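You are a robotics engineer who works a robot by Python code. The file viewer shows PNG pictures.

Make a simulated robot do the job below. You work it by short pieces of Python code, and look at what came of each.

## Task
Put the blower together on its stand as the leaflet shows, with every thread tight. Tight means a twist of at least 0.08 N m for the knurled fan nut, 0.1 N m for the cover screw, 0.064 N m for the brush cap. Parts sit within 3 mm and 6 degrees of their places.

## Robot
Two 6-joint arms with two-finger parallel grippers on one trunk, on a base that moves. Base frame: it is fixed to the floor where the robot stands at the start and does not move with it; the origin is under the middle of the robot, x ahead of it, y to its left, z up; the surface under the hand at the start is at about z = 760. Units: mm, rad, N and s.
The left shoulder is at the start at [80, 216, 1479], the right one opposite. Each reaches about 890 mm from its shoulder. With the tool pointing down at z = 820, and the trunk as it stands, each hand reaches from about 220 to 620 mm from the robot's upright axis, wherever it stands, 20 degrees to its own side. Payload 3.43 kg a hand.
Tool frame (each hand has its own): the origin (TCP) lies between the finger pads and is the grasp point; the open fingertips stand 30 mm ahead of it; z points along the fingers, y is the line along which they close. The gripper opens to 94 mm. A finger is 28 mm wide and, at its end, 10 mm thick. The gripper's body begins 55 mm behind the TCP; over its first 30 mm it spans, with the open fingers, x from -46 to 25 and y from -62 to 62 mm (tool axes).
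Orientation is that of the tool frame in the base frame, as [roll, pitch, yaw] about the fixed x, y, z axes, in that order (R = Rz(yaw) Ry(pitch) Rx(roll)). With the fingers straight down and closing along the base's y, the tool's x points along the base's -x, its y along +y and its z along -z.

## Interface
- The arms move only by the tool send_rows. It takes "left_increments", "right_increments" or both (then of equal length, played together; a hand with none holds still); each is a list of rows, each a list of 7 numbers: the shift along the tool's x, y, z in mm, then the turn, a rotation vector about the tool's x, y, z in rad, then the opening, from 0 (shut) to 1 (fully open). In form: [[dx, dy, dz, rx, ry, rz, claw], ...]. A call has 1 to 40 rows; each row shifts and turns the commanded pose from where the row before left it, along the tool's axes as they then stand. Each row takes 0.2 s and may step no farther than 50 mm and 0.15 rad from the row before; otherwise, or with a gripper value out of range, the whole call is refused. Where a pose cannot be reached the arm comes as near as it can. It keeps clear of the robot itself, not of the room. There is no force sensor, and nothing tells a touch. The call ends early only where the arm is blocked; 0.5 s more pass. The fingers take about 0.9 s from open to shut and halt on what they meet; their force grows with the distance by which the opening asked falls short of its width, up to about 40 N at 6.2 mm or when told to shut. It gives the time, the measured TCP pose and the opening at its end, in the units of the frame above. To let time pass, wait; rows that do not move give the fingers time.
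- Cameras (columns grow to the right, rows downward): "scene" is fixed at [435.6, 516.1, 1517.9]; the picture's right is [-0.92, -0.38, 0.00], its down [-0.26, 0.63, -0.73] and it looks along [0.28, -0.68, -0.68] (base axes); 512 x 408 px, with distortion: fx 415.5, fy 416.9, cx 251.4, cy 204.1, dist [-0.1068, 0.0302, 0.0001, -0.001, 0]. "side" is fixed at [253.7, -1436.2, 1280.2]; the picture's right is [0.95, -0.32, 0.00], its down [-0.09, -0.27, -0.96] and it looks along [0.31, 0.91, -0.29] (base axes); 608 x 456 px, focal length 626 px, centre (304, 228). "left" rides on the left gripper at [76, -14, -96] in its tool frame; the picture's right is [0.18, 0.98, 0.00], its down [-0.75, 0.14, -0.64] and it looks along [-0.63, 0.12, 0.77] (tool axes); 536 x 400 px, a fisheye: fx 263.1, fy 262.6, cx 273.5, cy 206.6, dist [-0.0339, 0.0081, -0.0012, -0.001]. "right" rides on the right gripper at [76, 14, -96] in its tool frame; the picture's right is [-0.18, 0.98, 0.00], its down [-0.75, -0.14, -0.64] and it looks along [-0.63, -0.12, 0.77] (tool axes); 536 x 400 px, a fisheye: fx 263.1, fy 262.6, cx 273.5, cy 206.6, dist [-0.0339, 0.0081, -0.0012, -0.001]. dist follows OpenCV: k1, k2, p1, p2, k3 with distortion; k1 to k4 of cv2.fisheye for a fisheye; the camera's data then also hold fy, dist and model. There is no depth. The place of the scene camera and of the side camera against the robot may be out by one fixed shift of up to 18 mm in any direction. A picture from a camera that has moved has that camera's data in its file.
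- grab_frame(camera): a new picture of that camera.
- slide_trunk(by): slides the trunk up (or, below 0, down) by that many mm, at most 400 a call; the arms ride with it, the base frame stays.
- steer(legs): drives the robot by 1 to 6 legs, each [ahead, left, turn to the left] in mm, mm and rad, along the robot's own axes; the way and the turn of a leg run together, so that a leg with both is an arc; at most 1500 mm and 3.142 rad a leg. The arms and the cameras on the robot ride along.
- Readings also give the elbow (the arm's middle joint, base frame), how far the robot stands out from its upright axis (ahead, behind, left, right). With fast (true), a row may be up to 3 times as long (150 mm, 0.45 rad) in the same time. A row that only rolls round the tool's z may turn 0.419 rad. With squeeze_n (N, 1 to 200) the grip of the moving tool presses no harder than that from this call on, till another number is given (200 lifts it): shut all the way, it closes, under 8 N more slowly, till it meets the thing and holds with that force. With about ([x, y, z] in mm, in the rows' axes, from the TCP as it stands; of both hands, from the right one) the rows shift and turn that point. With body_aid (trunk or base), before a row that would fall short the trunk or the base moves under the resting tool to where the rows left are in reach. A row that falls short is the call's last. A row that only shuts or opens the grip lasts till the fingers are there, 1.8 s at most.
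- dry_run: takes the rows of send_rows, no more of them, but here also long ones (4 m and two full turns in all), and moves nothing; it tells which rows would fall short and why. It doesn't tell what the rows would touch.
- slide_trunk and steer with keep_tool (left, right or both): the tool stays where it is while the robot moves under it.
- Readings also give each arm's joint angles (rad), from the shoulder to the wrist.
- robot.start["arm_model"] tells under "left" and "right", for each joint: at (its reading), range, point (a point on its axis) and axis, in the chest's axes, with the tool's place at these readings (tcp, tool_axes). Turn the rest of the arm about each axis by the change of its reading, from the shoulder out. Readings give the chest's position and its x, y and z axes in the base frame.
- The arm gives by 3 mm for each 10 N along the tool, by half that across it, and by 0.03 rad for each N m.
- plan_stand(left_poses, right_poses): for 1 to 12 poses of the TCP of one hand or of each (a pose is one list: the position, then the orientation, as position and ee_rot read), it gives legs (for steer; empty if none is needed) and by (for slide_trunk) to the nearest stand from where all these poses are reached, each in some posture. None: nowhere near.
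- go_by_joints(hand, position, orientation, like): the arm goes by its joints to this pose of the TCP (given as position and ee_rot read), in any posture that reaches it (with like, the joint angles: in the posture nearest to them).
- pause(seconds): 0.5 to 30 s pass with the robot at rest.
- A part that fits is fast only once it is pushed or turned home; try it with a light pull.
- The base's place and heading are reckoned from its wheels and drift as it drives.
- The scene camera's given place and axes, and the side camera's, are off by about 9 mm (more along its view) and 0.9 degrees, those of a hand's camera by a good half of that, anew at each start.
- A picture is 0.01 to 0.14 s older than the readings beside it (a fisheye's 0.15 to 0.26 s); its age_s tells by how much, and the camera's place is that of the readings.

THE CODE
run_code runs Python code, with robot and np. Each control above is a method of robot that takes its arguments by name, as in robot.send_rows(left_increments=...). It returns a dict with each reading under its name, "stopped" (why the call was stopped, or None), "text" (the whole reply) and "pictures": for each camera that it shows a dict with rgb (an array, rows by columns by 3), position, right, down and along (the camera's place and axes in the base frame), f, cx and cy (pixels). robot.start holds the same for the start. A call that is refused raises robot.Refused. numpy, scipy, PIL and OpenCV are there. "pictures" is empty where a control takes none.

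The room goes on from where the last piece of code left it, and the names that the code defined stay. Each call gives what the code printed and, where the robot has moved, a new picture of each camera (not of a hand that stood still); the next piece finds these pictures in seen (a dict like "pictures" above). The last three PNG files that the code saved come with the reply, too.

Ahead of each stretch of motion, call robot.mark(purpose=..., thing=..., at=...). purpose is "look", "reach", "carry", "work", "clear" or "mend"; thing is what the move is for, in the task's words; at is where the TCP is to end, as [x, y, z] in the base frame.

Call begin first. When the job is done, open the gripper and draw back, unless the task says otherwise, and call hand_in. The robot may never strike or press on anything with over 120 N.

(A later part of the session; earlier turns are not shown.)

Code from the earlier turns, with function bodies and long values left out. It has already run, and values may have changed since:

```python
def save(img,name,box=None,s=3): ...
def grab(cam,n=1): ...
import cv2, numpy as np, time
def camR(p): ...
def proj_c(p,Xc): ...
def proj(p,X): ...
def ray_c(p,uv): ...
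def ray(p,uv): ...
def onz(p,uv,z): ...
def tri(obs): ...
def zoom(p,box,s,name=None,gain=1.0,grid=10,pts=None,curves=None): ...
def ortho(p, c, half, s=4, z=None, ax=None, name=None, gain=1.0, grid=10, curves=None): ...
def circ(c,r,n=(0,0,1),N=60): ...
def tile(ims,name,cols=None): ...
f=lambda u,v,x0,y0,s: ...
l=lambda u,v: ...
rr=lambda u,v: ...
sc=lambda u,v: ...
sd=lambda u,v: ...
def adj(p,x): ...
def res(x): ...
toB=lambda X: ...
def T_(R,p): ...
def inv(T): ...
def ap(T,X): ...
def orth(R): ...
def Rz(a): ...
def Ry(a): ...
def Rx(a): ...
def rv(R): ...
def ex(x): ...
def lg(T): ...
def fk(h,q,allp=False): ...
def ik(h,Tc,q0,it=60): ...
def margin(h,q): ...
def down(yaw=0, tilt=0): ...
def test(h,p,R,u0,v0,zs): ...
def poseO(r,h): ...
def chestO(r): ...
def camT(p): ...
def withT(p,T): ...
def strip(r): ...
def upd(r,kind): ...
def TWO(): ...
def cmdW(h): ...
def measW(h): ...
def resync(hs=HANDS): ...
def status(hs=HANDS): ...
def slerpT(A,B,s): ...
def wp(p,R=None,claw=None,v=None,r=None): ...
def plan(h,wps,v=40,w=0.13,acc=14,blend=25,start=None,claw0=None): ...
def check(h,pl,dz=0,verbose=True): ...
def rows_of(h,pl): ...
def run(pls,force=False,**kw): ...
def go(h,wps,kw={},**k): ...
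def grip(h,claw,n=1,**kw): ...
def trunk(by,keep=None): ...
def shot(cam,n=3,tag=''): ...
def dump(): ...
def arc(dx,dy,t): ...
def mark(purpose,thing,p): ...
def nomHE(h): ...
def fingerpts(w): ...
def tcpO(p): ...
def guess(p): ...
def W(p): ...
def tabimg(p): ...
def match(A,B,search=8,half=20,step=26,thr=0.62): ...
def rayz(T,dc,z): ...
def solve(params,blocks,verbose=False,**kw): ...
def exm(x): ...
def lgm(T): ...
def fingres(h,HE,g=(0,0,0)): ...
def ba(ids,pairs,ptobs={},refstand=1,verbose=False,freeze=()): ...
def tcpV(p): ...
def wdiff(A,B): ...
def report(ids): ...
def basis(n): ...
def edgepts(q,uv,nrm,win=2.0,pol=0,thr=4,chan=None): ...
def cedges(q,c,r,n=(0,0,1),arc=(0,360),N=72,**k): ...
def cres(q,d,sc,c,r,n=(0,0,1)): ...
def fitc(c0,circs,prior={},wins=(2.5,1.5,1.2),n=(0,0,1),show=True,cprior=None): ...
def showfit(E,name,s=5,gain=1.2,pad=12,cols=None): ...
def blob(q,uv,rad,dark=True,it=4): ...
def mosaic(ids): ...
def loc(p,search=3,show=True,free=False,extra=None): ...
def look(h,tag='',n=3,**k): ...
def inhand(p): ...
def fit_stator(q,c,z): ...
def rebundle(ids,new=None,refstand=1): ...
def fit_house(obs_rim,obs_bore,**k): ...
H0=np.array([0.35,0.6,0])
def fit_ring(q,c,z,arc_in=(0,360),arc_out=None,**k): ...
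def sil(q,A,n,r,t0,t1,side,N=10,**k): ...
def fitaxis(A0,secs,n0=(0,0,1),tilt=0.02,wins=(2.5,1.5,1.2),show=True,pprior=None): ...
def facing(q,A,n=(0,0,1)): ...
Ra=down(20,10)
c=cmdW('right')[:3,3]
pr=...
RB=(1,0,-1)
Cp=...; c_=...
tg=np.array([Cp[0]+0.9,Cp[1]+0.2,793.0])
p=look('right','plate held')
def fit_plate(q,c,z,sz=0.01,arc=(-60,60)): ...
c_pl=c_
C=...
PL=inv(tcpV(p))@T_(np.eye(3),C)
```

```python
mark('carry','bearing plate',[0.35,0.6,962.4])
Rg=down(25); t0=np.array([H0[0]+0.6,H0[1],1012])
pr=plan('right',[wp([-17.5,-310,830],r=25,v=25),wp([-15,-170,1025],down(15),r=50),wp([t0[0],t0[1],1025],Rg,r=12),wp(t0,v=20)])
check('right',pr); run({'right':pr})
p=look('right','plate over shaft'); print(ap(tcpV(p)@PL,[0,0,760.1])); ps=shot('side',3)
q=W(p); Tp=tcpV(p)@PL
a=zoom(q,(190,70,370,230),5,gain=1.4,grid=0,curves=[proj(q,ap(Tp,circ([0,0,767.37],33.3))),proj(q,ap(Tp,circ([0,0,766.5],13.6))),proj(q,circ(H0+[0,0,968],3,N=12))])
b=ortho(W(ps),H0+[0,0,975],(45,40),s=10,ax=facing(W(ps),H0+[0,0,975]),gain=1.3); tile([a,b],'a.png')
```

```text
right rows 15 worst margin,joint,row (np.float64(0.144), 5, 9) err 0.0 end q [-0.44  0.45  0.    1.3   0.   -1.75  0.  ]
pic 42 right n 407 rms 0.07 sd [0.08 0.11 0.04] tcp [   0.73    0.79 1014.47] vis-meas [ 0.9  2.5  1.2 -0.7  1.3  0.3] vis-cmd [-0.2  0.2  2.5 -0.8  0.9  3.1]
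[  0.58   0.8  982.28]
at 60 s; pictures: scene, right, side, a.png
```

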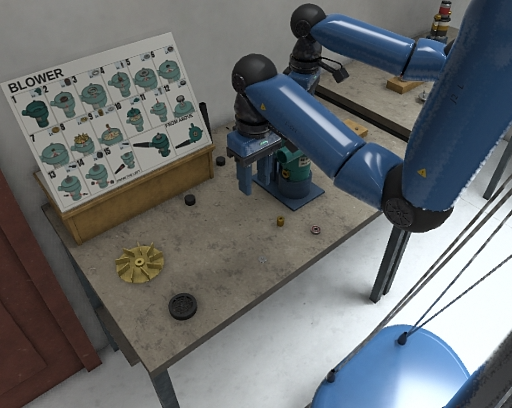

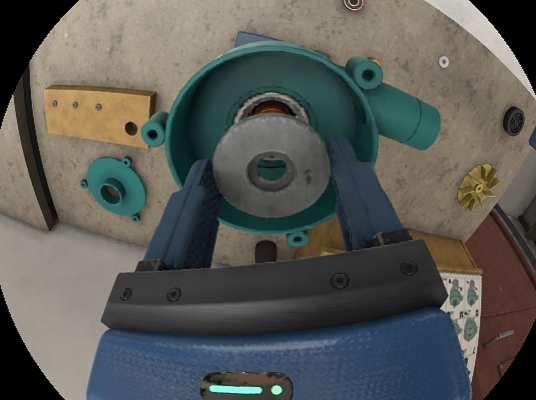

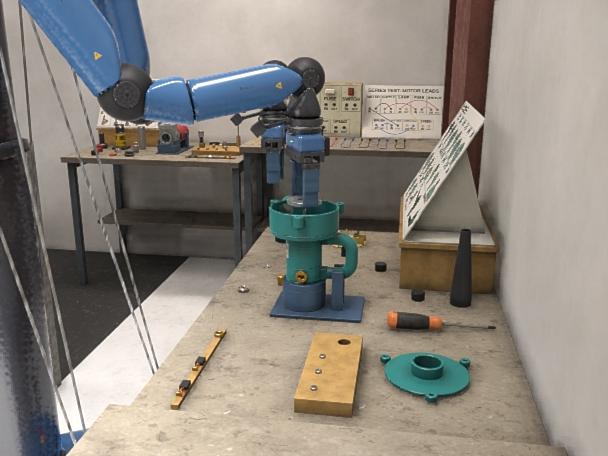

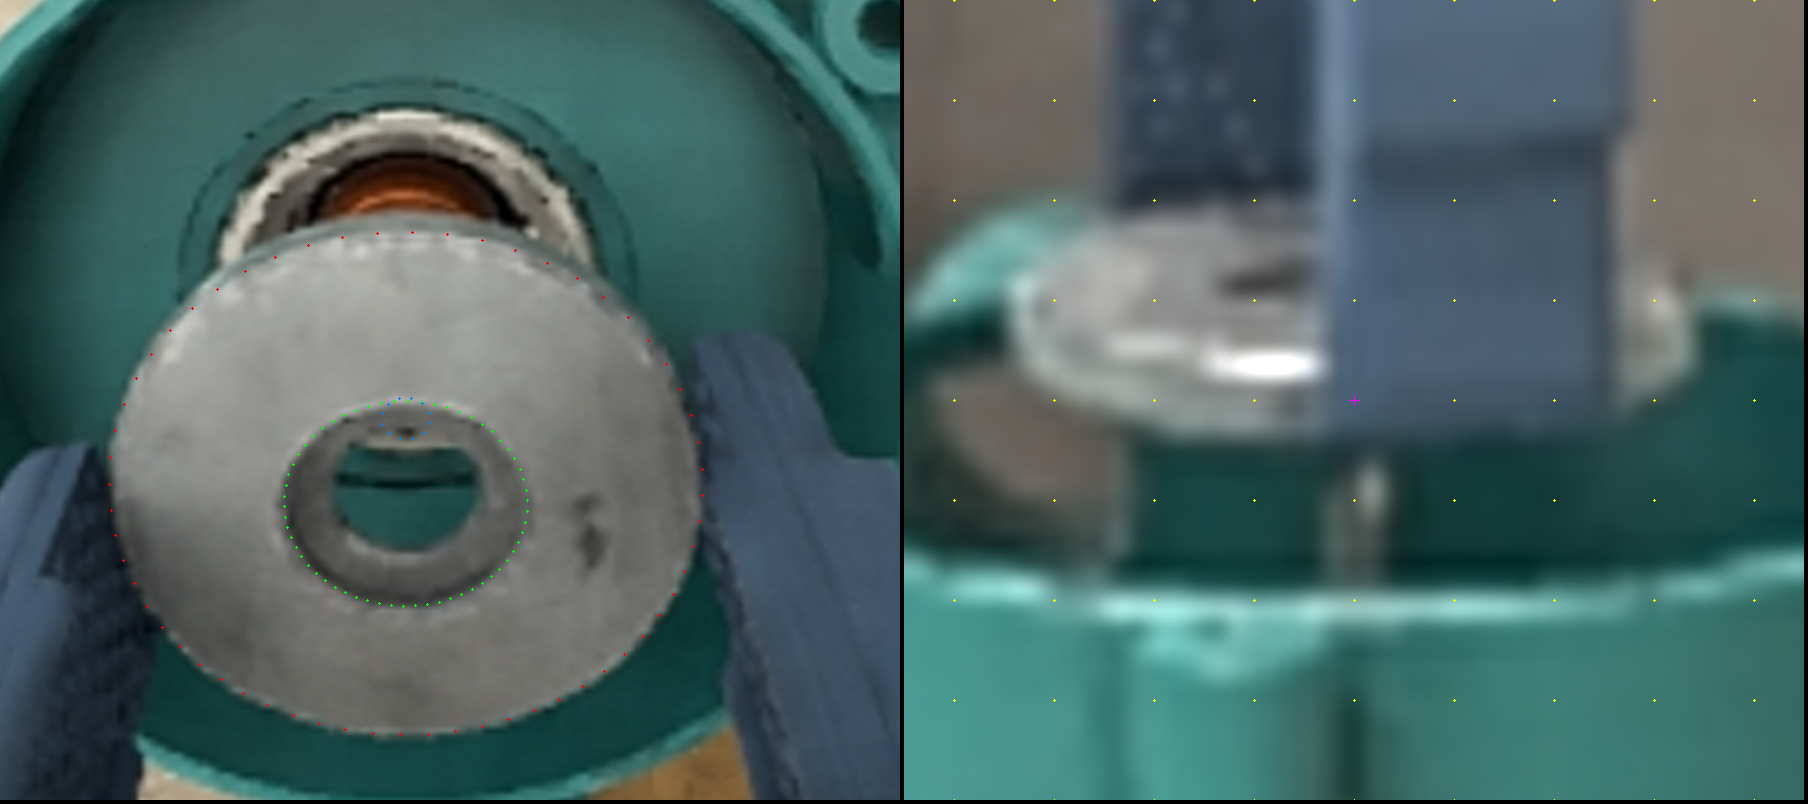

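```python
C,cc,E=fitc(H0[:2],{'rec':dict(z=929.5,r=34.2,obs=[(26,(0,360),0),(36,(60,340),0),(32,(60,340),0),(10,(-130,50),0),(19,(-70,30),0)])},wins=(2,1.2))
c=cmdW('right')[:3,3]
go('right',[wp([c[0]+0.1,c[1],966],v=16)]); status(['right'])
p=look('right','plate low'); print(ap(tcpV(p)@PL,[0,0,760.1]))
q=W(p); Tp=tcpV(p)@PL
zoom(q,(190,70,370,230),6,'a.png',gain=1.6,grid=0,curves=[proj(q,ap(Tp,circ([0,0,767.37],33.3))),proj(q,circ(H0+[0,0,929],34.2)),proj(q,circ(H0+[0,0,968],3,N=12))])
```

```text
centre [0.27 0.22 0.  ] sd [0.08 0.03]
   rec z,r [929.23  34.62] sd [0.14 0.04] [(26, 48, 0.24), (36, 48, 0.31), (32, 48, 0.37), (10, 29, 0.36), (19, 12, 0.13)]
right cmd [  1.05   0.6  966.  ] meas-cmd [-1.71  1.27 -0.49] rot(mrad,W) [-2.1  1.   2.8] grip 65.7 q [-0.443, 0.449, 0.0, 1.152, 0.0, -1.602, 0.002]
t 60.8 chest [-540.19    0.19 1507.8 ]
pic 44 right n 277 rms 0.08 sd [0.08 0.1  0.04] tcp [  0.15   1.25 970.35] vis-meas [ 0.8 -0.6  4.8  2.   0.5  0.2] vis-cmd [-0.9  0.6  4.4 -0.1  1.5  3. ]
[ -0.02   1.29 938.16]
at 61 s; pictures: scene, right, side, a.png
```

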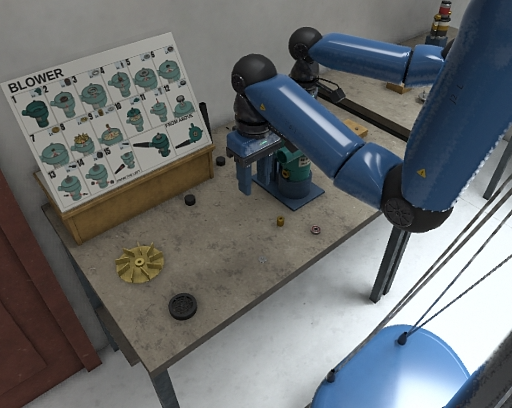

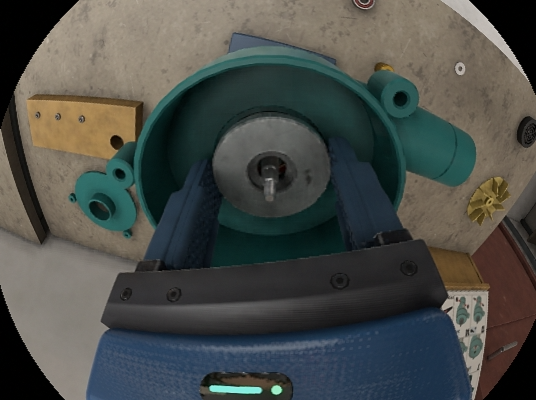

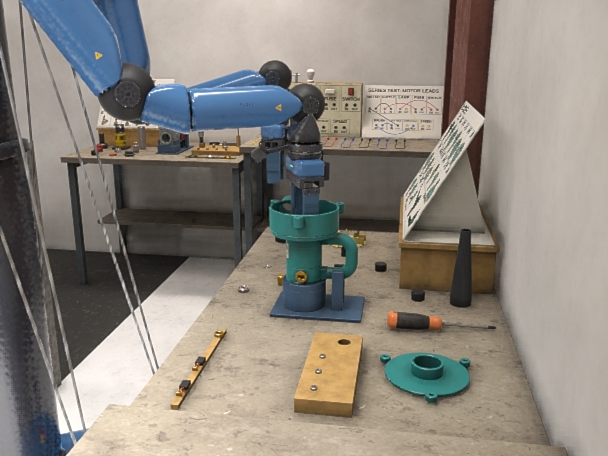

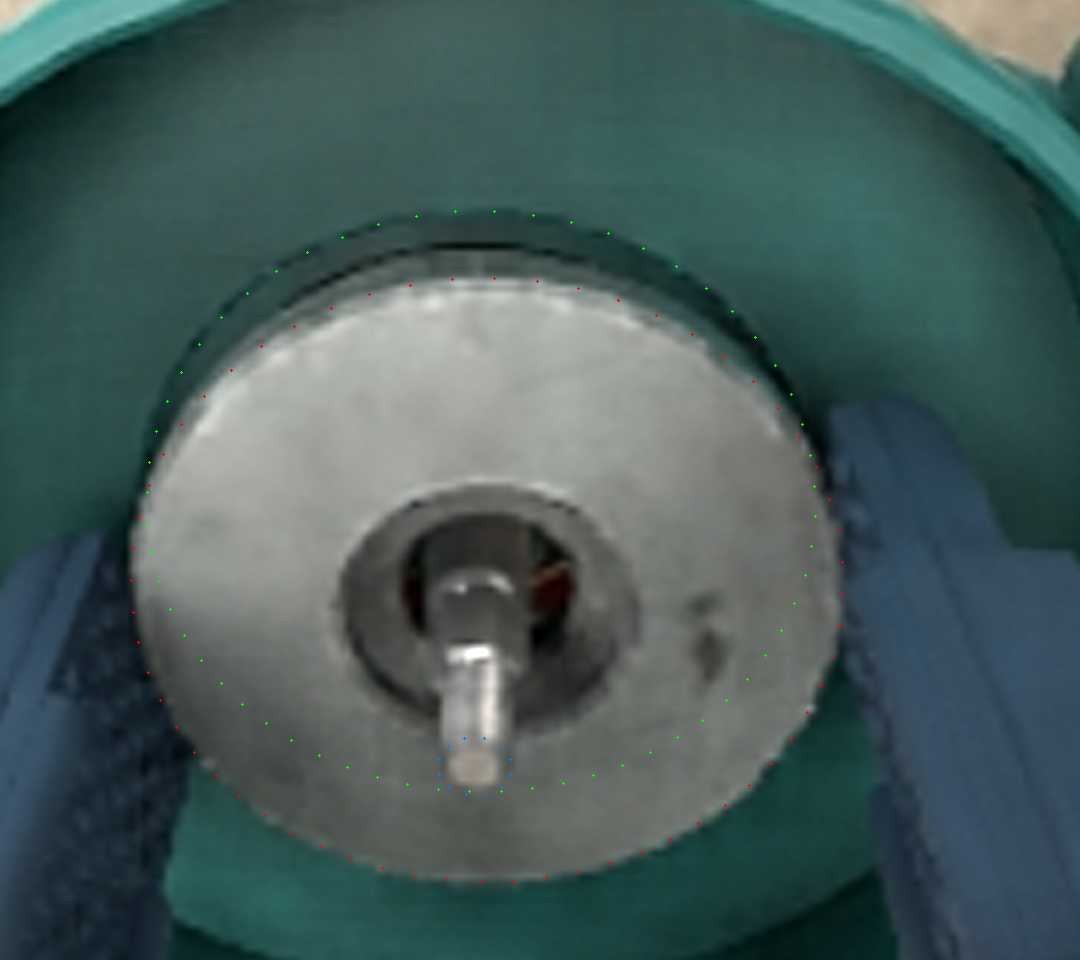

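```python
def go(h,wps,kw={},still=1,**k):
    pl=plan(h,wps,**k); return run({h:pl+[pl[-1]]*still},**kw)
open('lib9.py','a').write('''
def go(h,wps,kw={},still=1,**k):
    pl=plan(h,wps,**k); return run({h:pl+[pl[-1]]*still},**kw)
''')
H0=np.array([0.3,0.45,0])
c=cmdW('right')[:3,3]
go('right',[wp([c[0]+0.3,c[1]-0.7,964],v=3,r=1),wp([c[0]+0.3,c[1]-0.7,958.8],v=3)]); status(['right'])
p=look('right','plate down'); pb=ap(tcpV(p)@PL,[0,0,760.1]); print(pb)
if pb[2]<928.3 and np.linalg.norm((pb-H0)[:2])<1.2:
    grip('right',0.78,2); p=look('right','plate released')
    C,cc,E=fitc(H0[:2],{'out':dict(z=934.3,r=33.3,sr=.05,obs=[(p['id'],(-40,80),0)]),'pocket':dict(z=933.4,r=13.65,sr=.05,obs=[(p['id'],[(-90,-10),(60,140)],1)])})
q=W(p)
zoom(q,(190,70,370,230),6,'a.png',gain=1.6,grid=0,curves=[proj(q,circ(H0+[0,0,934.3],33.3)),proj(q,circ(H0+[0,0,929.2],34.6)),proj(q,circ(H0+[0,0,968],3,N=12))])
```

```text
right cmd [  1.35  -0.1  958.8 ] meas-cmd [-1.1   1.09  4.31] rot(mrad,W) [-0.8 -1.7  0.8] grip 65.7 q [-0.442, 0.452, 0.0, 1.134, 0.0, -1.587, 0.002]
t 61.7 chest [-541.92   -0.16 1507.2 ]
pic 45 right n 287 rms 0.08 sd [0.07 0.09 0.04] tcp [  0.3    0.41 961.19] vis-meas [ 0.1 -0.6 -1.9  1.3  2.6  2.2] vis-cmd [-1.1  0.5  2.4  0.5  0.9  3. ]
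[  0.15   0.47 928.99]
at 62 s; pictures: scene, right, side, a.png
```

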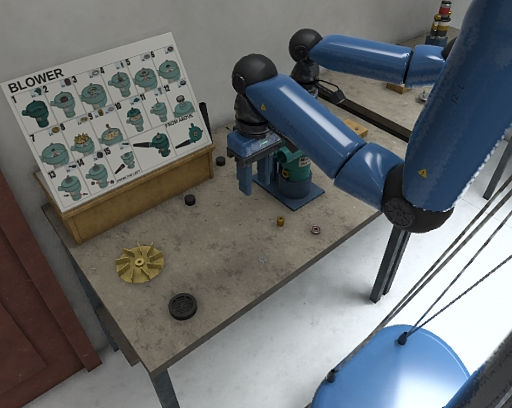

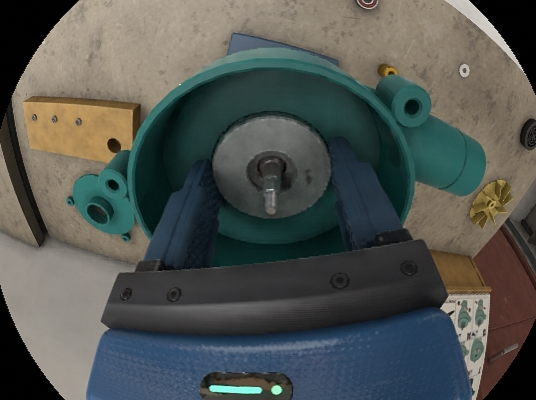

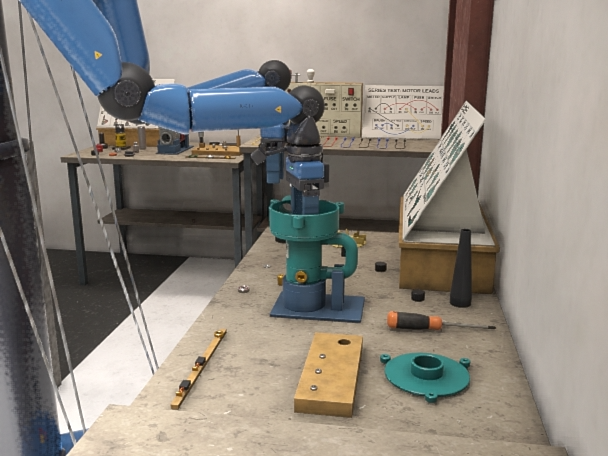

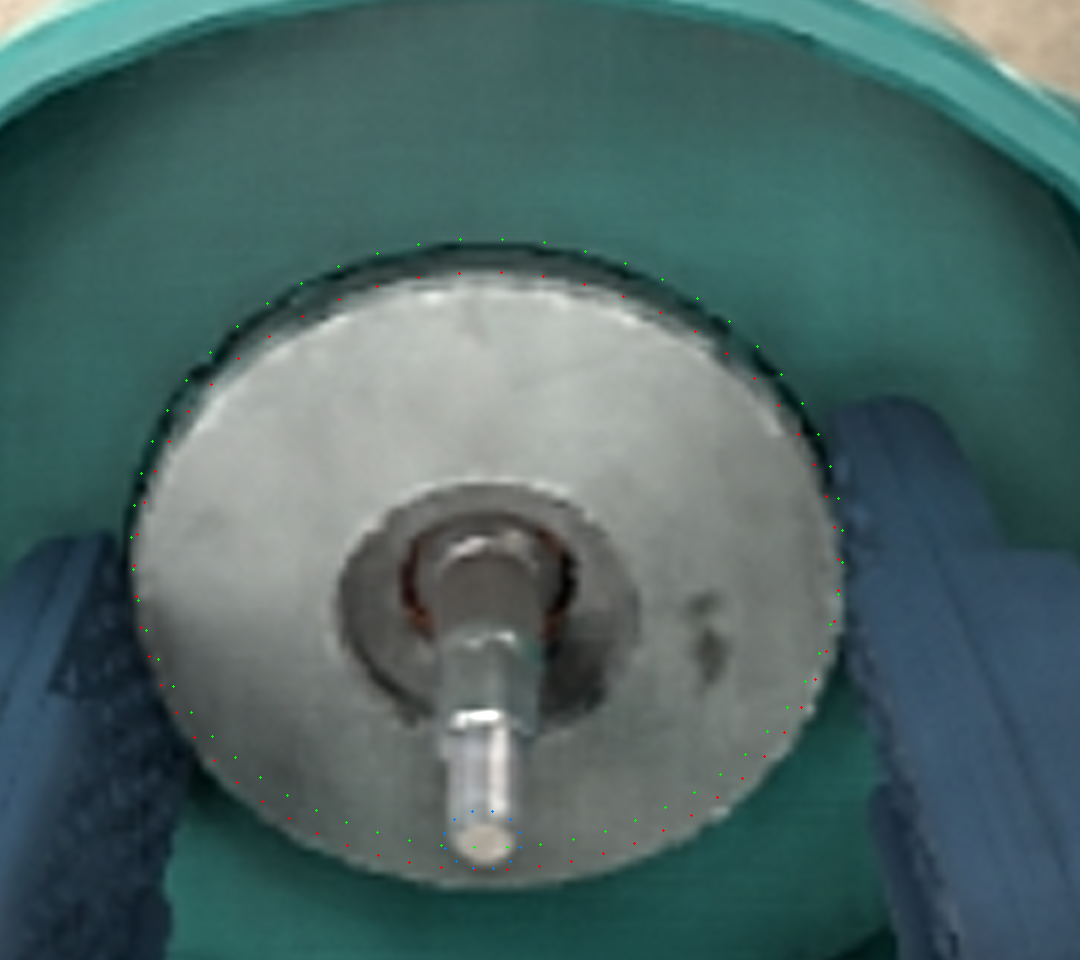

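```python
c=cmdW('right')[:3,3]
mark('clear','bearing plate',[-60,-130,1025])
run({'right':[(T_(Rg,c+[0,0,3]),0.76),(T_(Rg,c+[0,0,3.5]),0.76),(T_(Rg,c+[0,0,3.5]),0.76),(T_(Rg,c+[0,0,3.5]),0.76)]})
p=look('right','plate released')
C,cc,E=fitc(H0[:2],{'out':dict(z=934.3,r=33.3,sr=.05,obs=[(p['id'],(-60,110),-1,(1,-1,0))]),'pocket':dict(z=933.4,r=13.65,sr=.05,obs=[(p['id'],[(-100,-10),(60,300)],1)])},cprior=0.3)
q=W(p)
a=zoom(q,(190,70,370,230),6,gain=1.6,grid=0,curves=[proj(q,circ(H0+[0,0,934.3],33.3)),proj(q,circ(H0+[0,0,933.4],13.65))])
Cb,cb,E=fitc([-142,66],{'out':dict(z=768,r=13,obs=[(i,(0,360),-1,(-1,1.5,.5)) for i in (0,21,23,26)])},wins=(2,1.2))
b=np.vstack([ortho(W(i),[Cb[0],Cb[1],768],20,s=12,gain=1.2,grid=5) for i in (26,21)]); c=np.vstack([ortho(W(i),[Cb[0],Cb[1],768],20,s=12,gain=1.2,grid=5,ax=facing(W(i),Cb+[0,0,768])) for i in (22,33)])
tile([a,np.hstack([b,c])],'a.png')
```

```text
pic 46 right n 282 rms 0.07 sd [0.07 0.09 0.04] tcp [  0.17  -0.38 961.75] vis-meas [-0.1 -0.  -0.6  0.4  2.3  1.9] vis-cmd [-1.2 -0.3 -0.6 -0.4  0.6  2.7]
centre [0.35 0.67 0.  ] sd [0.18 0.06]
   out z,r [934.92  33.28] sd [0.22 0.05] [(46, 27, 0.18)]
   pocket z,r [934.44  13.67] sd [0.31 0.04] [(46, 55, 0.24)]
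centre [-142.62   66.89    0.  ] sd [0.03 0.03]
   out z,r [768.13  13.02] sd [0.08 0.02] [(0, 48, 0.13), (21, 72, 0.12), (23, 72, 0.1), (26, 72, 0.1)]
at 63 s; pictures: scene, right, side
```

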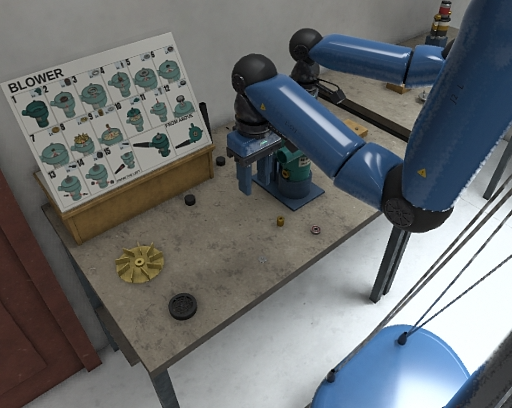

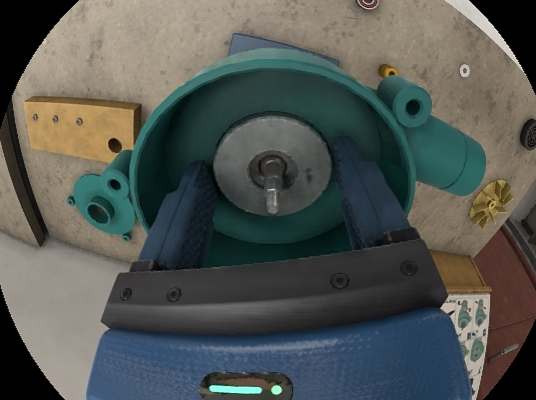

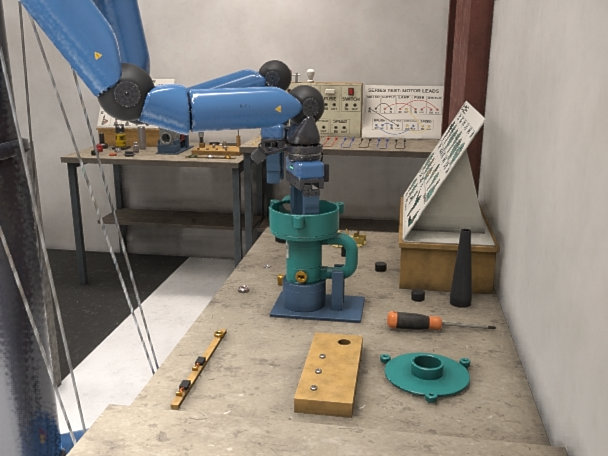

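```python
mark('clear','bearing plate',[-131,-168,850])
pr=plan('right',[wp([1,0,1022],claw=0.7,r=22),wp([-105,-150,1025],down(10),0.4,r=50),wp([-131,-168,850],down(0),0.32)])
check('right',pr); run({'right':pr+pr[-1:]})
mark('reach','bearing',[-142.6,66.9,794])
pl=plan('left',[wp([-145,100,900],down(-10),0.42,r=50),wp([-142,67.3,815],down(-15),0.42)])
check('left',pl); run({'left':pl+pl[-1:]}); status()
pr_=look('right','pre spacer'); p=look('left','pre bearing')
Cb,cb,E=fitc([-142.6,66.9],{'out':dict(z=768,r=13,obs=[(i,(0,360),-1,(-1,1.5,.5)) for i in (21,23,26)]+[(p['id'],(-110,90),0)]),'bore':dict(z=768,r=5.2,obs=[(p['id'],(0,360),1),(26,(0,360),1)])},wins=(1.5,1.2))
c=proj(W(p),Cb+[0,0,768]); a=zoom(W(p),(c[0]-35,c[1]-35,c[0]+35,c[1]+35),10,gain=1.1,grid=0,curves=[e[2] for e in E if e[1]['id']==p['id']])
c=proj(W(pr_),[-131,-168,772]); b=zoom(W(pr_),(c[0]-35,c[1]-35,c[0]+35,c[1]+35),10,gain=1.2,grid=0)
tile([a,b],'a.png')
```

```text
right rows 14 worst margin,joint,row (np.float64(0.075), 5, 6) err 0.0 end q [-0.15 -0.03  0.    1.44  0.   -1.41  0.14]
left rows 10 worst margin,joint,row (np.float64(0.143), 5, 0) err 0.0 end q [-0.44  0.06  0.    1.22 -0.   -1.28  0.18]
left cmd [-142.    67.3  815. ] meas-cmd [-0.99 -1.64  0.78] rot(mrad,W) [1.4 1.  4.9] grip 39.5 q [-0.436, 0.052, 0.0, 1.222, -0.002, -1.278, 0.182]
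right cmd [-131. -168.  850.] meas-cmd [-0.67 -0.18 -1.55] rot(mrad,W) [-0.1  3.4  3.1] grip 30.5 q [-0.147, -0.031, 0.0, 1.435, 0.002, -1.405, 0.141]
t 68.6 chest [-539.87    0.24 1506.2 ]
pic 47 right n 140 rms 0.08 sd [0.07 0.12 0.07] tcp [-131.63 -168.63  849.78] vis-meas [ 0.  -0.4  1.3 -0.2 -1.4  0.5] vis-cmd [-0.6 -0.6 -0.2 -0.3  2.1  3.6]
pic 48 left n 266 rms 0.07 sd [0.04 0.04 0.03] tcp [-143.04   66.41  815.07] vis-meas [-0.   0.7 -0.7  0.6 -1.1 -1.2] vis-cmd [-1.  -0.9  0.1  2.  -0.2  3.7]
centre [-142.75   66.96    0.  ] sd [0.02 0.02]
   out z,r [767.77  13.  ] sd [0.07 0.02] [(21, 72, 0.13), (23, 72, 0.09), (26, 72, 0.09), (48, 31, 0.45)]
   bore z,r [767.76   5.21] sd [0.06 0.02] [(48, 71, 0.12), (26, 72, 0.09)]
at 69 s; pictures: scene, right, left, side, a.png
```

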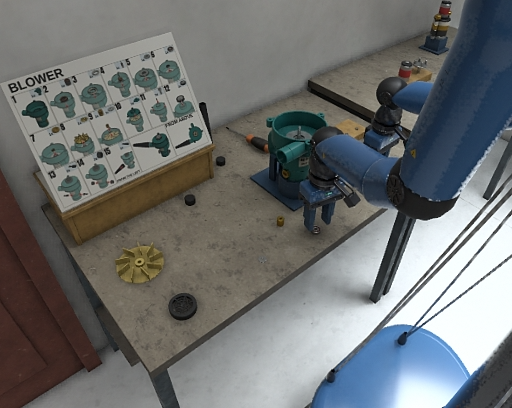

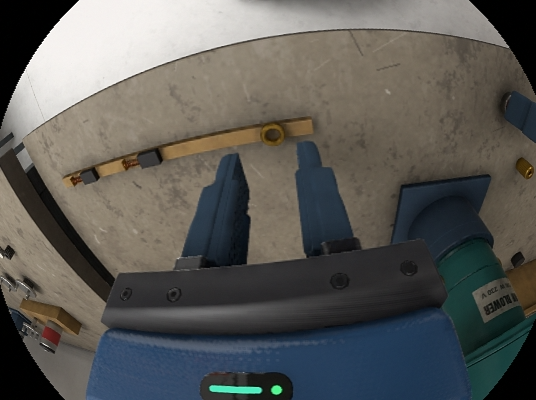

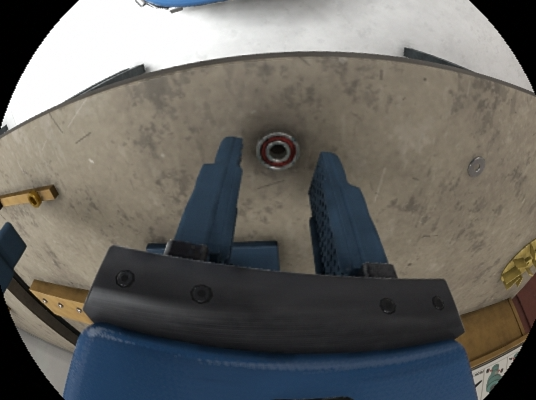

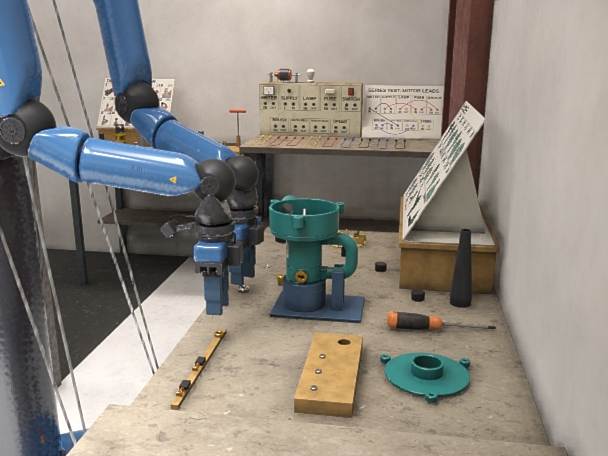

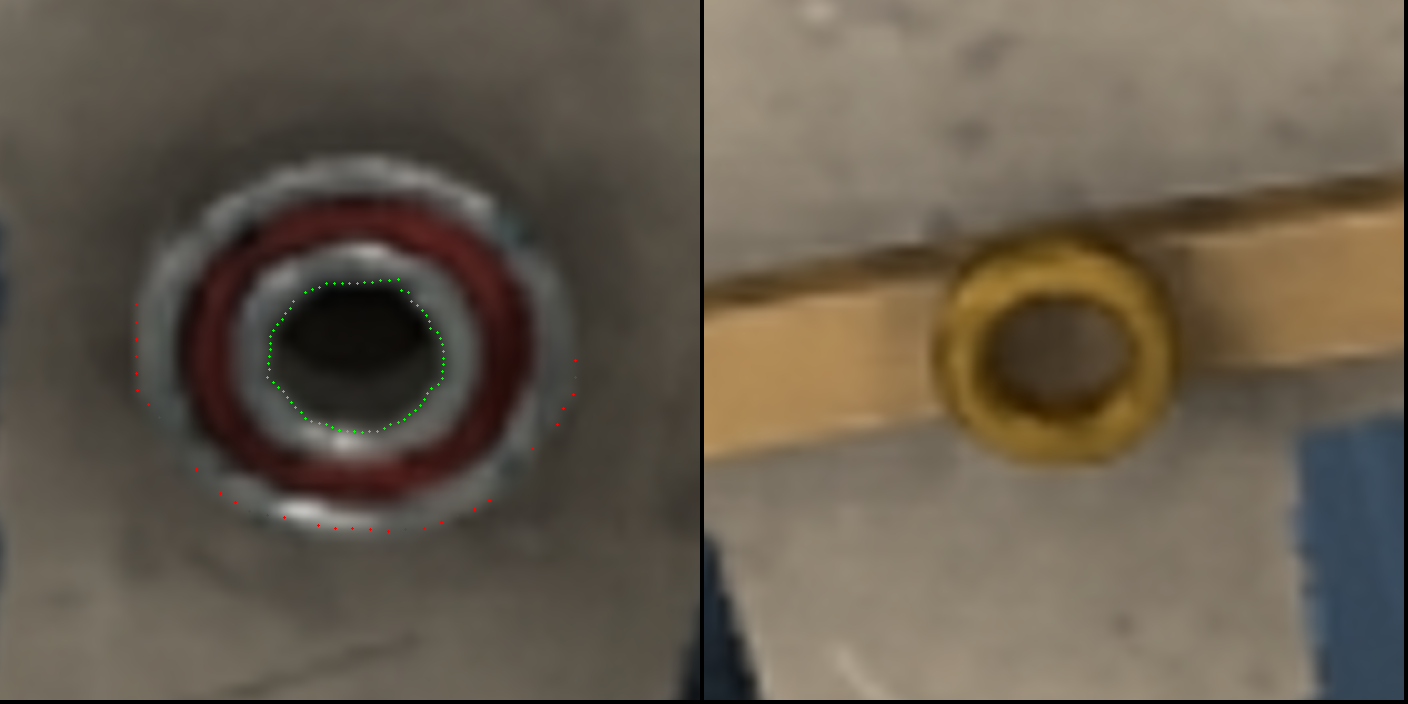

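```python
go('left',[wp([-141.8,67.8,794],claw=0.37,v=10)],still=0)
grip('left',0.0,squeeze_n=25); status(['left'])
p=look('left','bearing held')
RED=(1,-.5,-.5)
def fit_brg(q,c,z,sz,**k): return fitc(c,{'bore':dict(z=z,r=5.21,sr=.05,sz=sz,obs=[(q,(0,360),1)]),'red':dict(z=z,r=10.4,sz=sz,obs=[(q,(0,360),-1,RED)])},wins=(2,1.2),**k)
C,cc,E=fit_brg(W(p),[-142.75,66.96],767.8,0.01)
BR=inv(tcpV(p))@T_(np.eye(3),C+[0,0,760.1]); print(BR[:3,3]); brg_ref=p
```

```text
left cmd [-141.8   67.8  794. ] meas-cmd [-0.95  0.22  0.68] rot(mrad,W) [0.4 1.2 4.9] grip 24.8 q [-0.433, 0.086, 0.0, 1.11, -0.002, -1.197, 0.178]
t 71.4 chest [-540.01    0.28 1506.2 ]
pic 49 left n 235 rms 0.07 sd [0.04 0.04 0.03] tcp [-142.38   67.07  794.24] vis-meas [ 0.4 -1.  -0.4  1.6 -0.7 -1.2] vis-cmd [-0.6 -0.7  0.2  2.   0.5  3.7]
centre [-142.22   67.23    0.  ] sd [0.02 0.02]
   bore z,r [767.8    5.16] sd [0.01 0.02] [(49, 64, 0.24)]
   red z,r [767.8   10.22] sd [0.01 0.02] [(49, 70, 0.28)]
[-0.15  0.14 34.14]
at 71 s; pictures: scene, left, side
```

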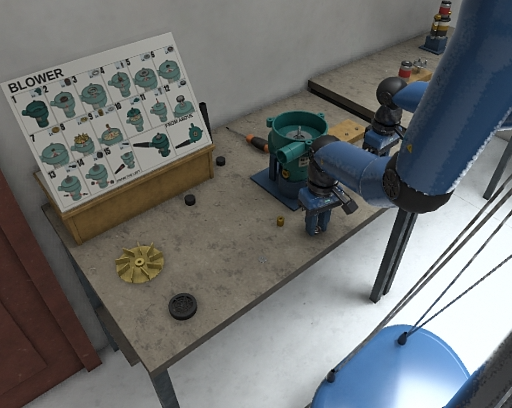

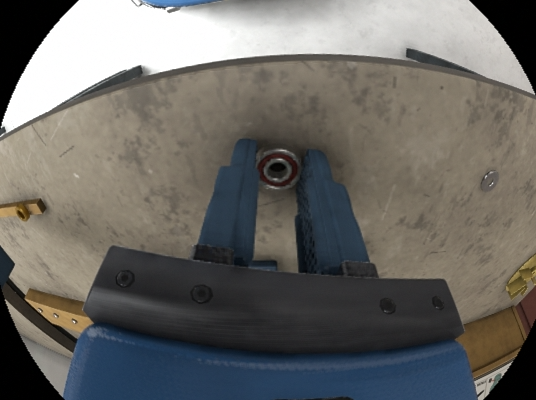

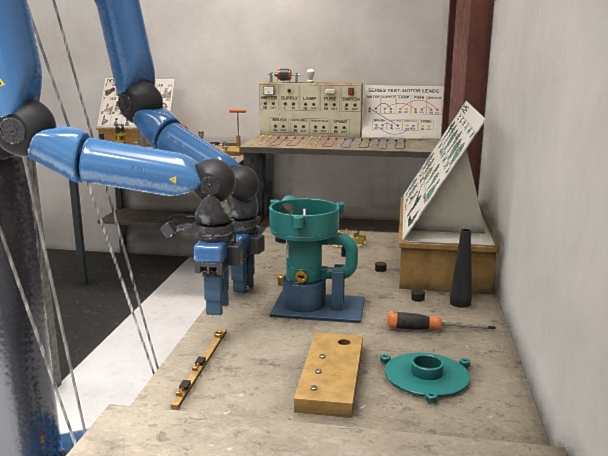

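```python
mark('carry','bearing',[0.3,0.45,964.5])
Rg=down(-20); t0=np.array([H0[0]+0.5,H0[1]+0.6,1015])
pl=plan('left',[wp([-142,68,830],r=25,v=25),wp([-128,62,1022],r=40),wp([t0[0],t0[1],1024],Rg,r=8),wp(t0,v=12)])
check('left',pl); run({'left':pl+pl[-1:]})
p=look('left','bearing over shaft'); i=p['id']
C,cc,E=fit_brg(inhand(p),[-0.15,0.14],26.44,0.3)
print(ap(tcpV(p)@BR,[0,0,0]))
A,n,E=fitaxis(H0+[0,0,945],{'thr':dict(r=2.9,t0=13,t1=21,N=8,obs=[(46,(1,-1),0),(45,(1,-1),0),(i,(1,-1),0)]),'s10':dict(r=4.9,t0=-9,t1=-1,N=8,obs=[(46,(1,-1),0),(i,(1,-1),0)])},tilt=0.005,wins=(1.5,1.2))
q=W(p)
zoom(q,(225,85,335,200),9,'a.png',gain=1.4,grid=0,curves=[proj(q,circ(H0+[0,0,934.4],13.65)),proj(q,circ(H0+[0,0,945.5],4.9,N=24)),proj(q,circ(H0+[0,0,968],2.9,N=12))]+[e[2] for e in E if e[1]['id']==i])
```

```text
left rows 13 worst margin,joint,row (np.float64(0.085), 5, 7) err 0.0 end q [-0.43  0.44  0.    1.32 -0.   -1.76  0.09]
pic 50 left n 236 rms 0.06 sd [0.12 0.13 0.06] tcp [   1.28    0.8  1016.12] vis-meas [ 2.5 -1.4  0.1  0.2  1.6 -1. ] vis-cmd [ 0.5 -0.2  1.1 -1.3  3.5 -1.9]
centre [-0.55  0.16  0.  ] sd [0.14 0.04]
   bore z,r [25.94  5.34] sd [0.21 0.03] [(50, 48, 0.2)]
   red z,r [26.64 10.19] sd [0.22 0.03] [(50, 59, 0.45)]
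[  1.35   0.83 981.98]
axis [ -0.54   0.64 945.  ] tilt mrad [-3.44  1.63] sd [0.14 0.03 4.69 2.35]
   thr r [3.21] [(46, 6, -0.11), (46, 3, -0.01), (45, 7, 0.0), (50, 5, 0.49), (50, 4, -0.13)]
   s10 r [5.07] [(46, 5, -0.03), (46, 7, -0.18), (50, 5, -0.12), (50, 8, 0.15)]
at 74 s; pictures: scene, left, side, a.png
```

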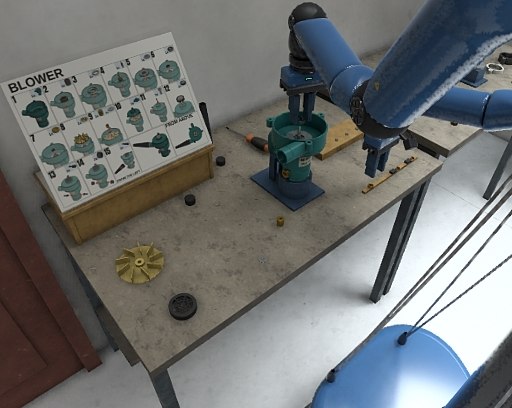

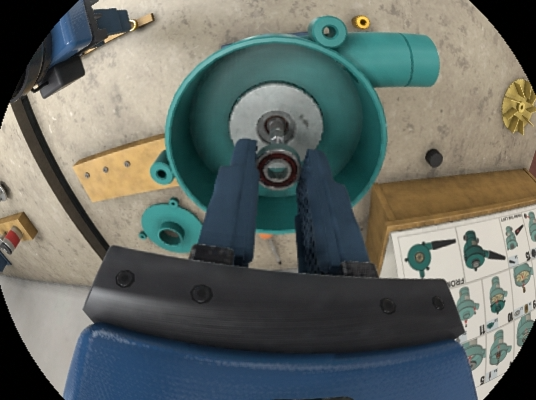

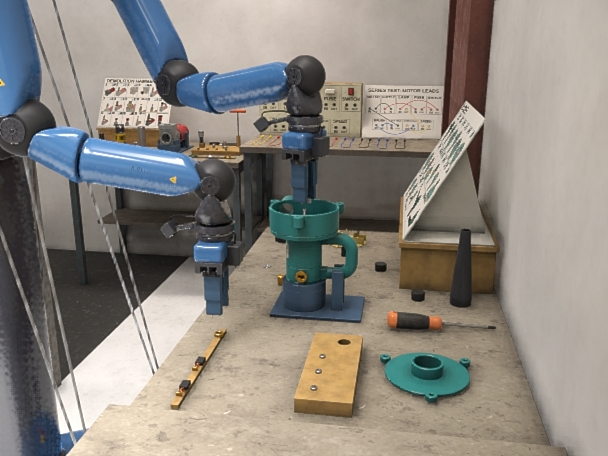

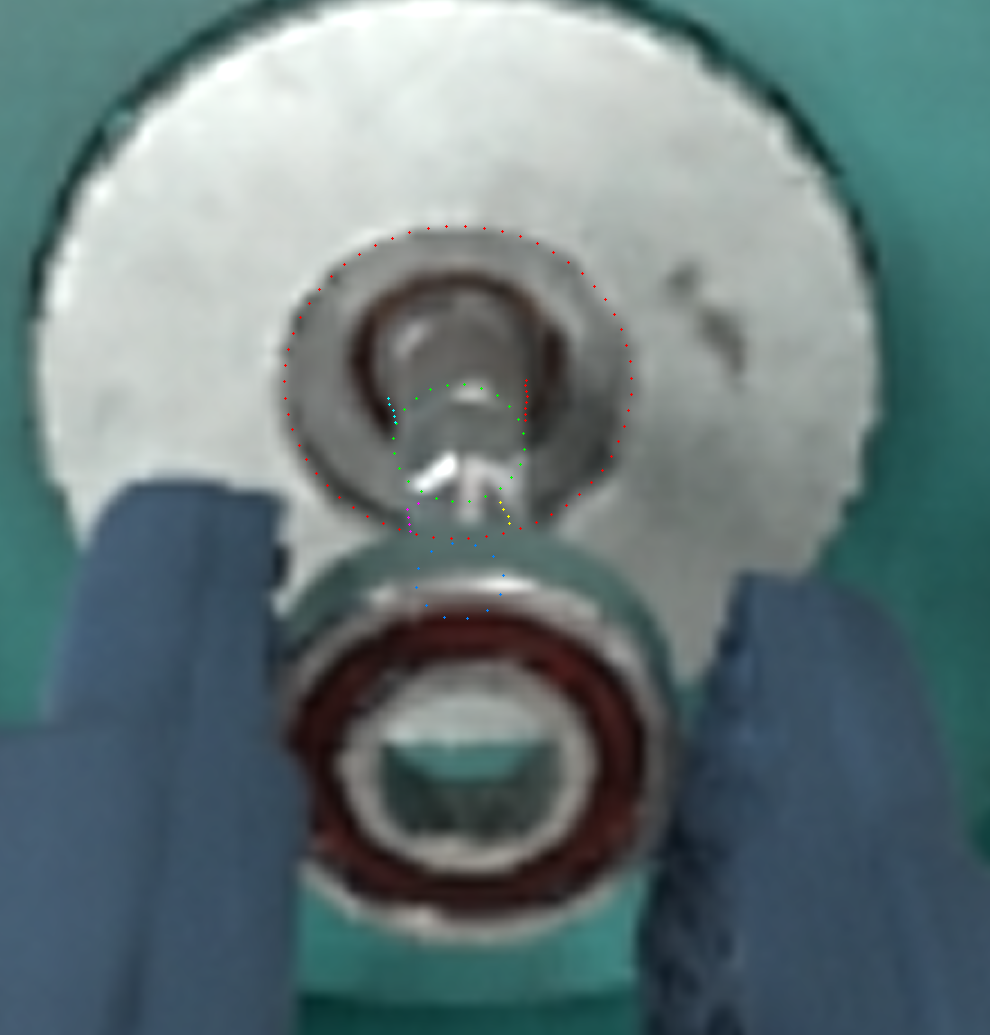

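```python
c=cmdW('left')[:3,3]
go('left',[wp([c[0]-0.6,c[1]-0.2,1004],v=10,r=2),wp([c[0]-0.6,c[1]-0.2,992.5],v=7)])
p=look('left','bearing on tip'); i=p['id']; print(ap(tcpV(p)@BR,[0,0,0]))
q=W(p)
zoom(q,(225,95,335,205),9,'a.png',gain=1.4,grid=0,curves=[proj(q,circ(H0+[0,0,934.4],13.65)),proj(q,circ(H0+[0,0,945.5],4.9,N=24)),proj(q,circ(H0+[0,0,968],2.9,N=12)),proj(q,ap(tcpV(p)@BR,circ([0,0,7.7],5.2,N=24)))])
```

```text
pic 51 left n 197 rms 0.05 sd [0.12 0.13 0.06] tcp [ -0.37   1.19 994.63] vis-meas [ 1.   0.1  2.4 -0.1  0.8 -0.3] vis-cmd [-0.6  0.3  2.1 -1.6  2.7 -1.1]
[ -0.28   1.22 960.49]
at 75 s; pictures: scene, left, side, a.png
```

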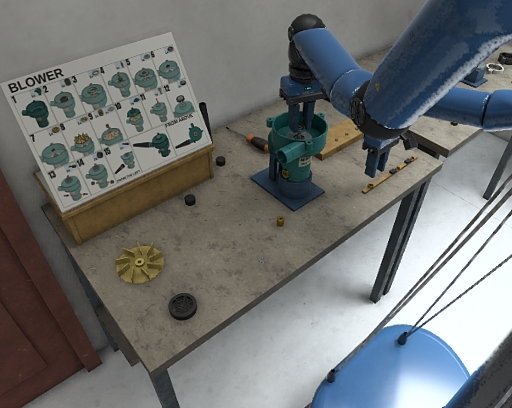

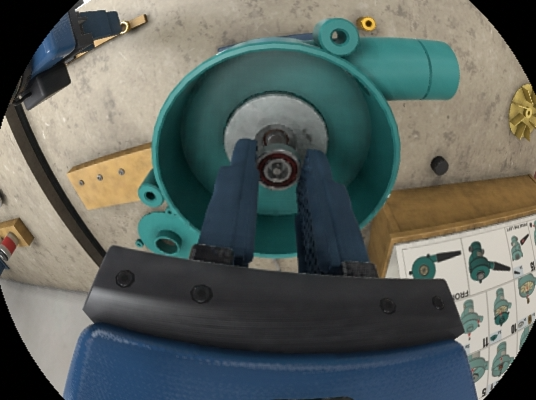

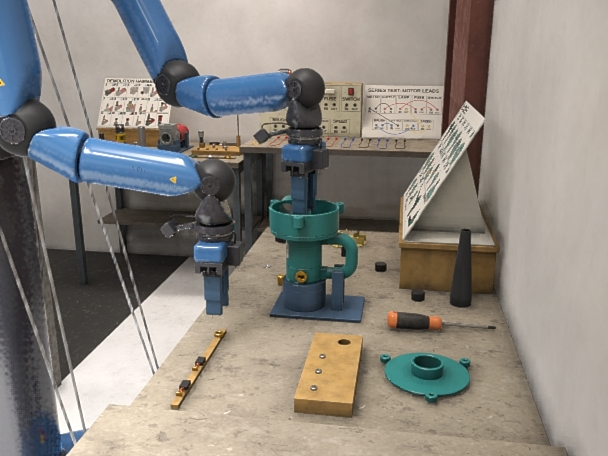

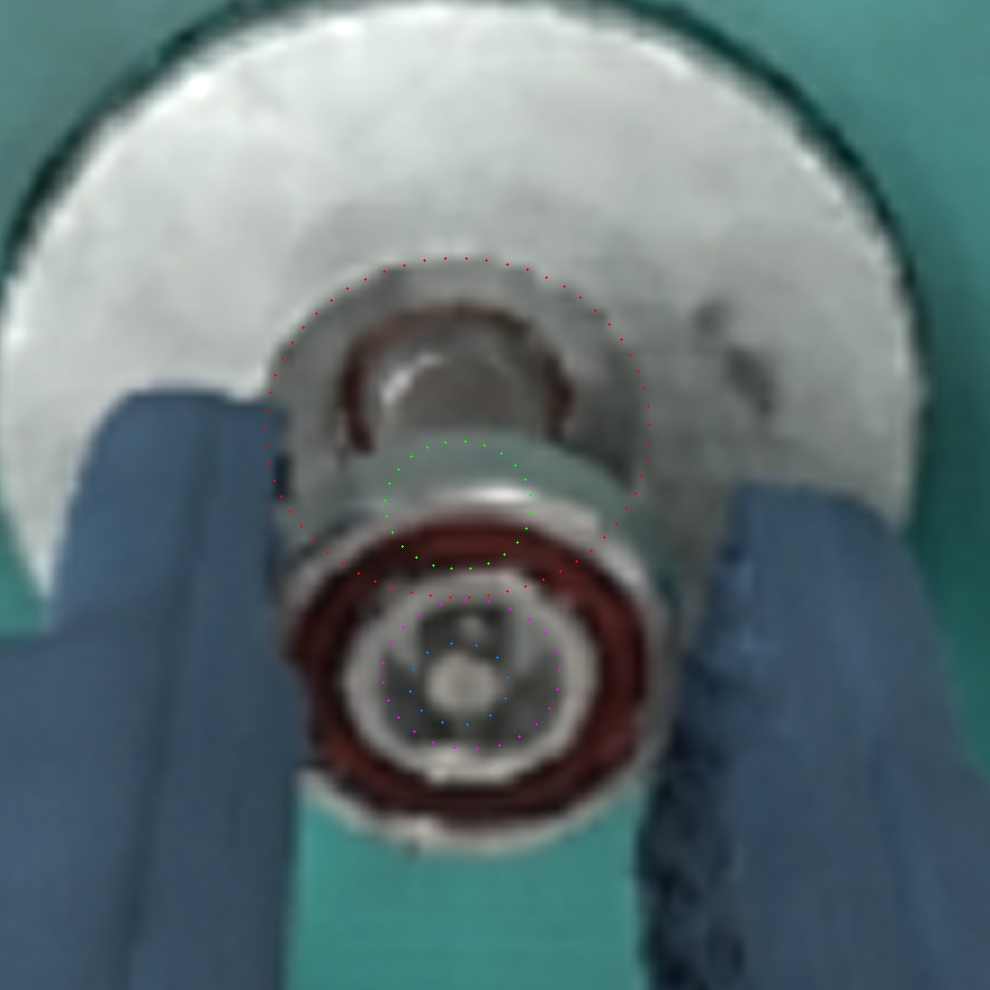

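```python
c=cmdW('left')[:3,3]
go('left',[wp([c[0]+0.6,c[1]-0.6,990],v=4,r=1),wp([c[0]+0.6,c[1]-0.6,974],v=4)],still=2); status(['left'])
p=look('left','bearing on shaft'); i=p['id']; print(ap(tcpV(p)@BR,[0,0,0]))
C,cc,E=fit_brg(inhand(p),[-0.15,0.14],26.44,0.3)
```

```text
left cmd [  0.8    0.25 974.  ] meas-cmd [0.97 0.19 0.61] rot(mrad,W) [-1.5  1.9 -0.8] grip 24.8 q [-0.435, 0.443, 0.0, 1.189, 0.002, -1.635, 0.086]
t 76.9 chest [-539.92    0.33 1506.2 ]
pic 52 left n 142 rms 0.05 sd [0.12 0.14 0.07] tcp [  1.25  -0.17 974.2 ] vis-meas [-0.5 -0.6 -0.4 -0.2  0.9 -0.3] vis-cmd [ 0.4 -0.4  0.2 -1.7  2.8 -1.1]
[  1.34  -0.15 940.06]
centre [-0.31  0.11  0.  ] sd [0.13 0.04]
   bore z,r [25.82  5.36] sd [0.21 0.02] [(52, 47, 0.24)]
   red z,r [26.74 10.66] sd [0.22 0.04] [(52, 43, 0.57)]
at 77 s; pictures: scene, left, side
```

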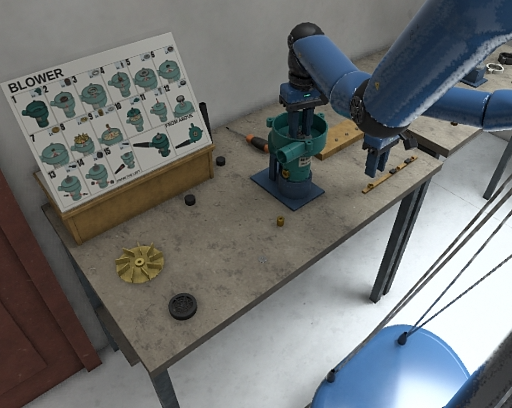

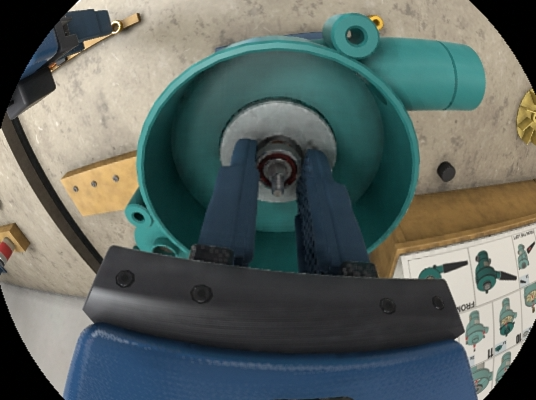

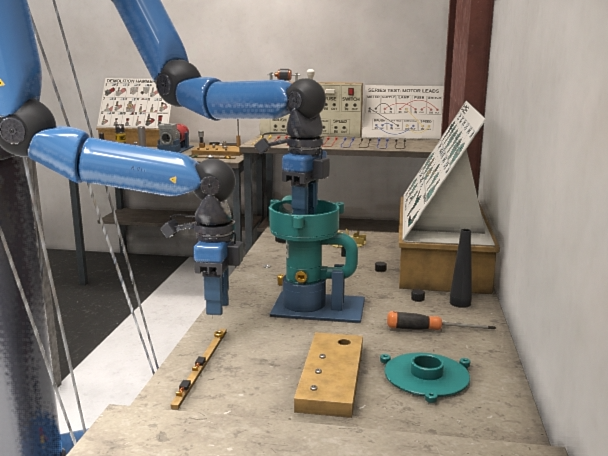

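```python
c=cmdW('left')[:3,3]
go('left',[wp([c[0]-0.6,c[1]+0.4,971],v=3,r=1),wp([c[0]-0.6,c[1]+0.4,962.5],v=3)],still=2); status(['left'])
p=look('left','bearing seated'); i=p['id']; print(ap(tcpV(p)@BR,[0,0,0]))
C,cc,E=fit_brg(inhand(p),[-0.15,0.14],26.44,0.3)
q=W(p)
zoom(q,(215,105,345,225),8,'a.png',gain=1.4,grid=0,curves=[proj(q,circ(H0+[0,0,934.4],13.65)),proj(q,circ(H0+[0,0,938],10.3,N=24)),proj(q,circ(H0+[0,0,968],2.9,N=12))])
```

```text
left cmd [  0.2    0.65 962.5 ] meas-cmd [0.49 0.35 4.21] rot(mrad,W) [ 1.8 -1.5  0.2] grip 24.8 q [-0.435, 0.445, 0.0, 1.159, 0.0, -1.606, 0.086]
t 78.2 chest [-540.98   -0.45 1507.6 ]
pic 53 left n 127 rms 0.05 sd [0.12 0.13 0.08] tcp [  0.14   0.09 966.05] vis-meas [-0.5 -0.9 -0.7 -2.4  0.7 -0.9] vis-cmd [-0.1 -0.6  3.5 -0.6 -0.8 -0.8]
[  0.36   0.15 931.91]
centre [0.17 0.35 0.  ] sd [0.13 0.04]
   bore z,r [26.55  5.19] sd [0.22 0.03] [(53, 37, 0.26)]
   red z,r [26.29 10.58] sd [0.22 0.04] [(53, 42, 0.53)]
at 78 s; pictures: scene, left, side, a.png
```

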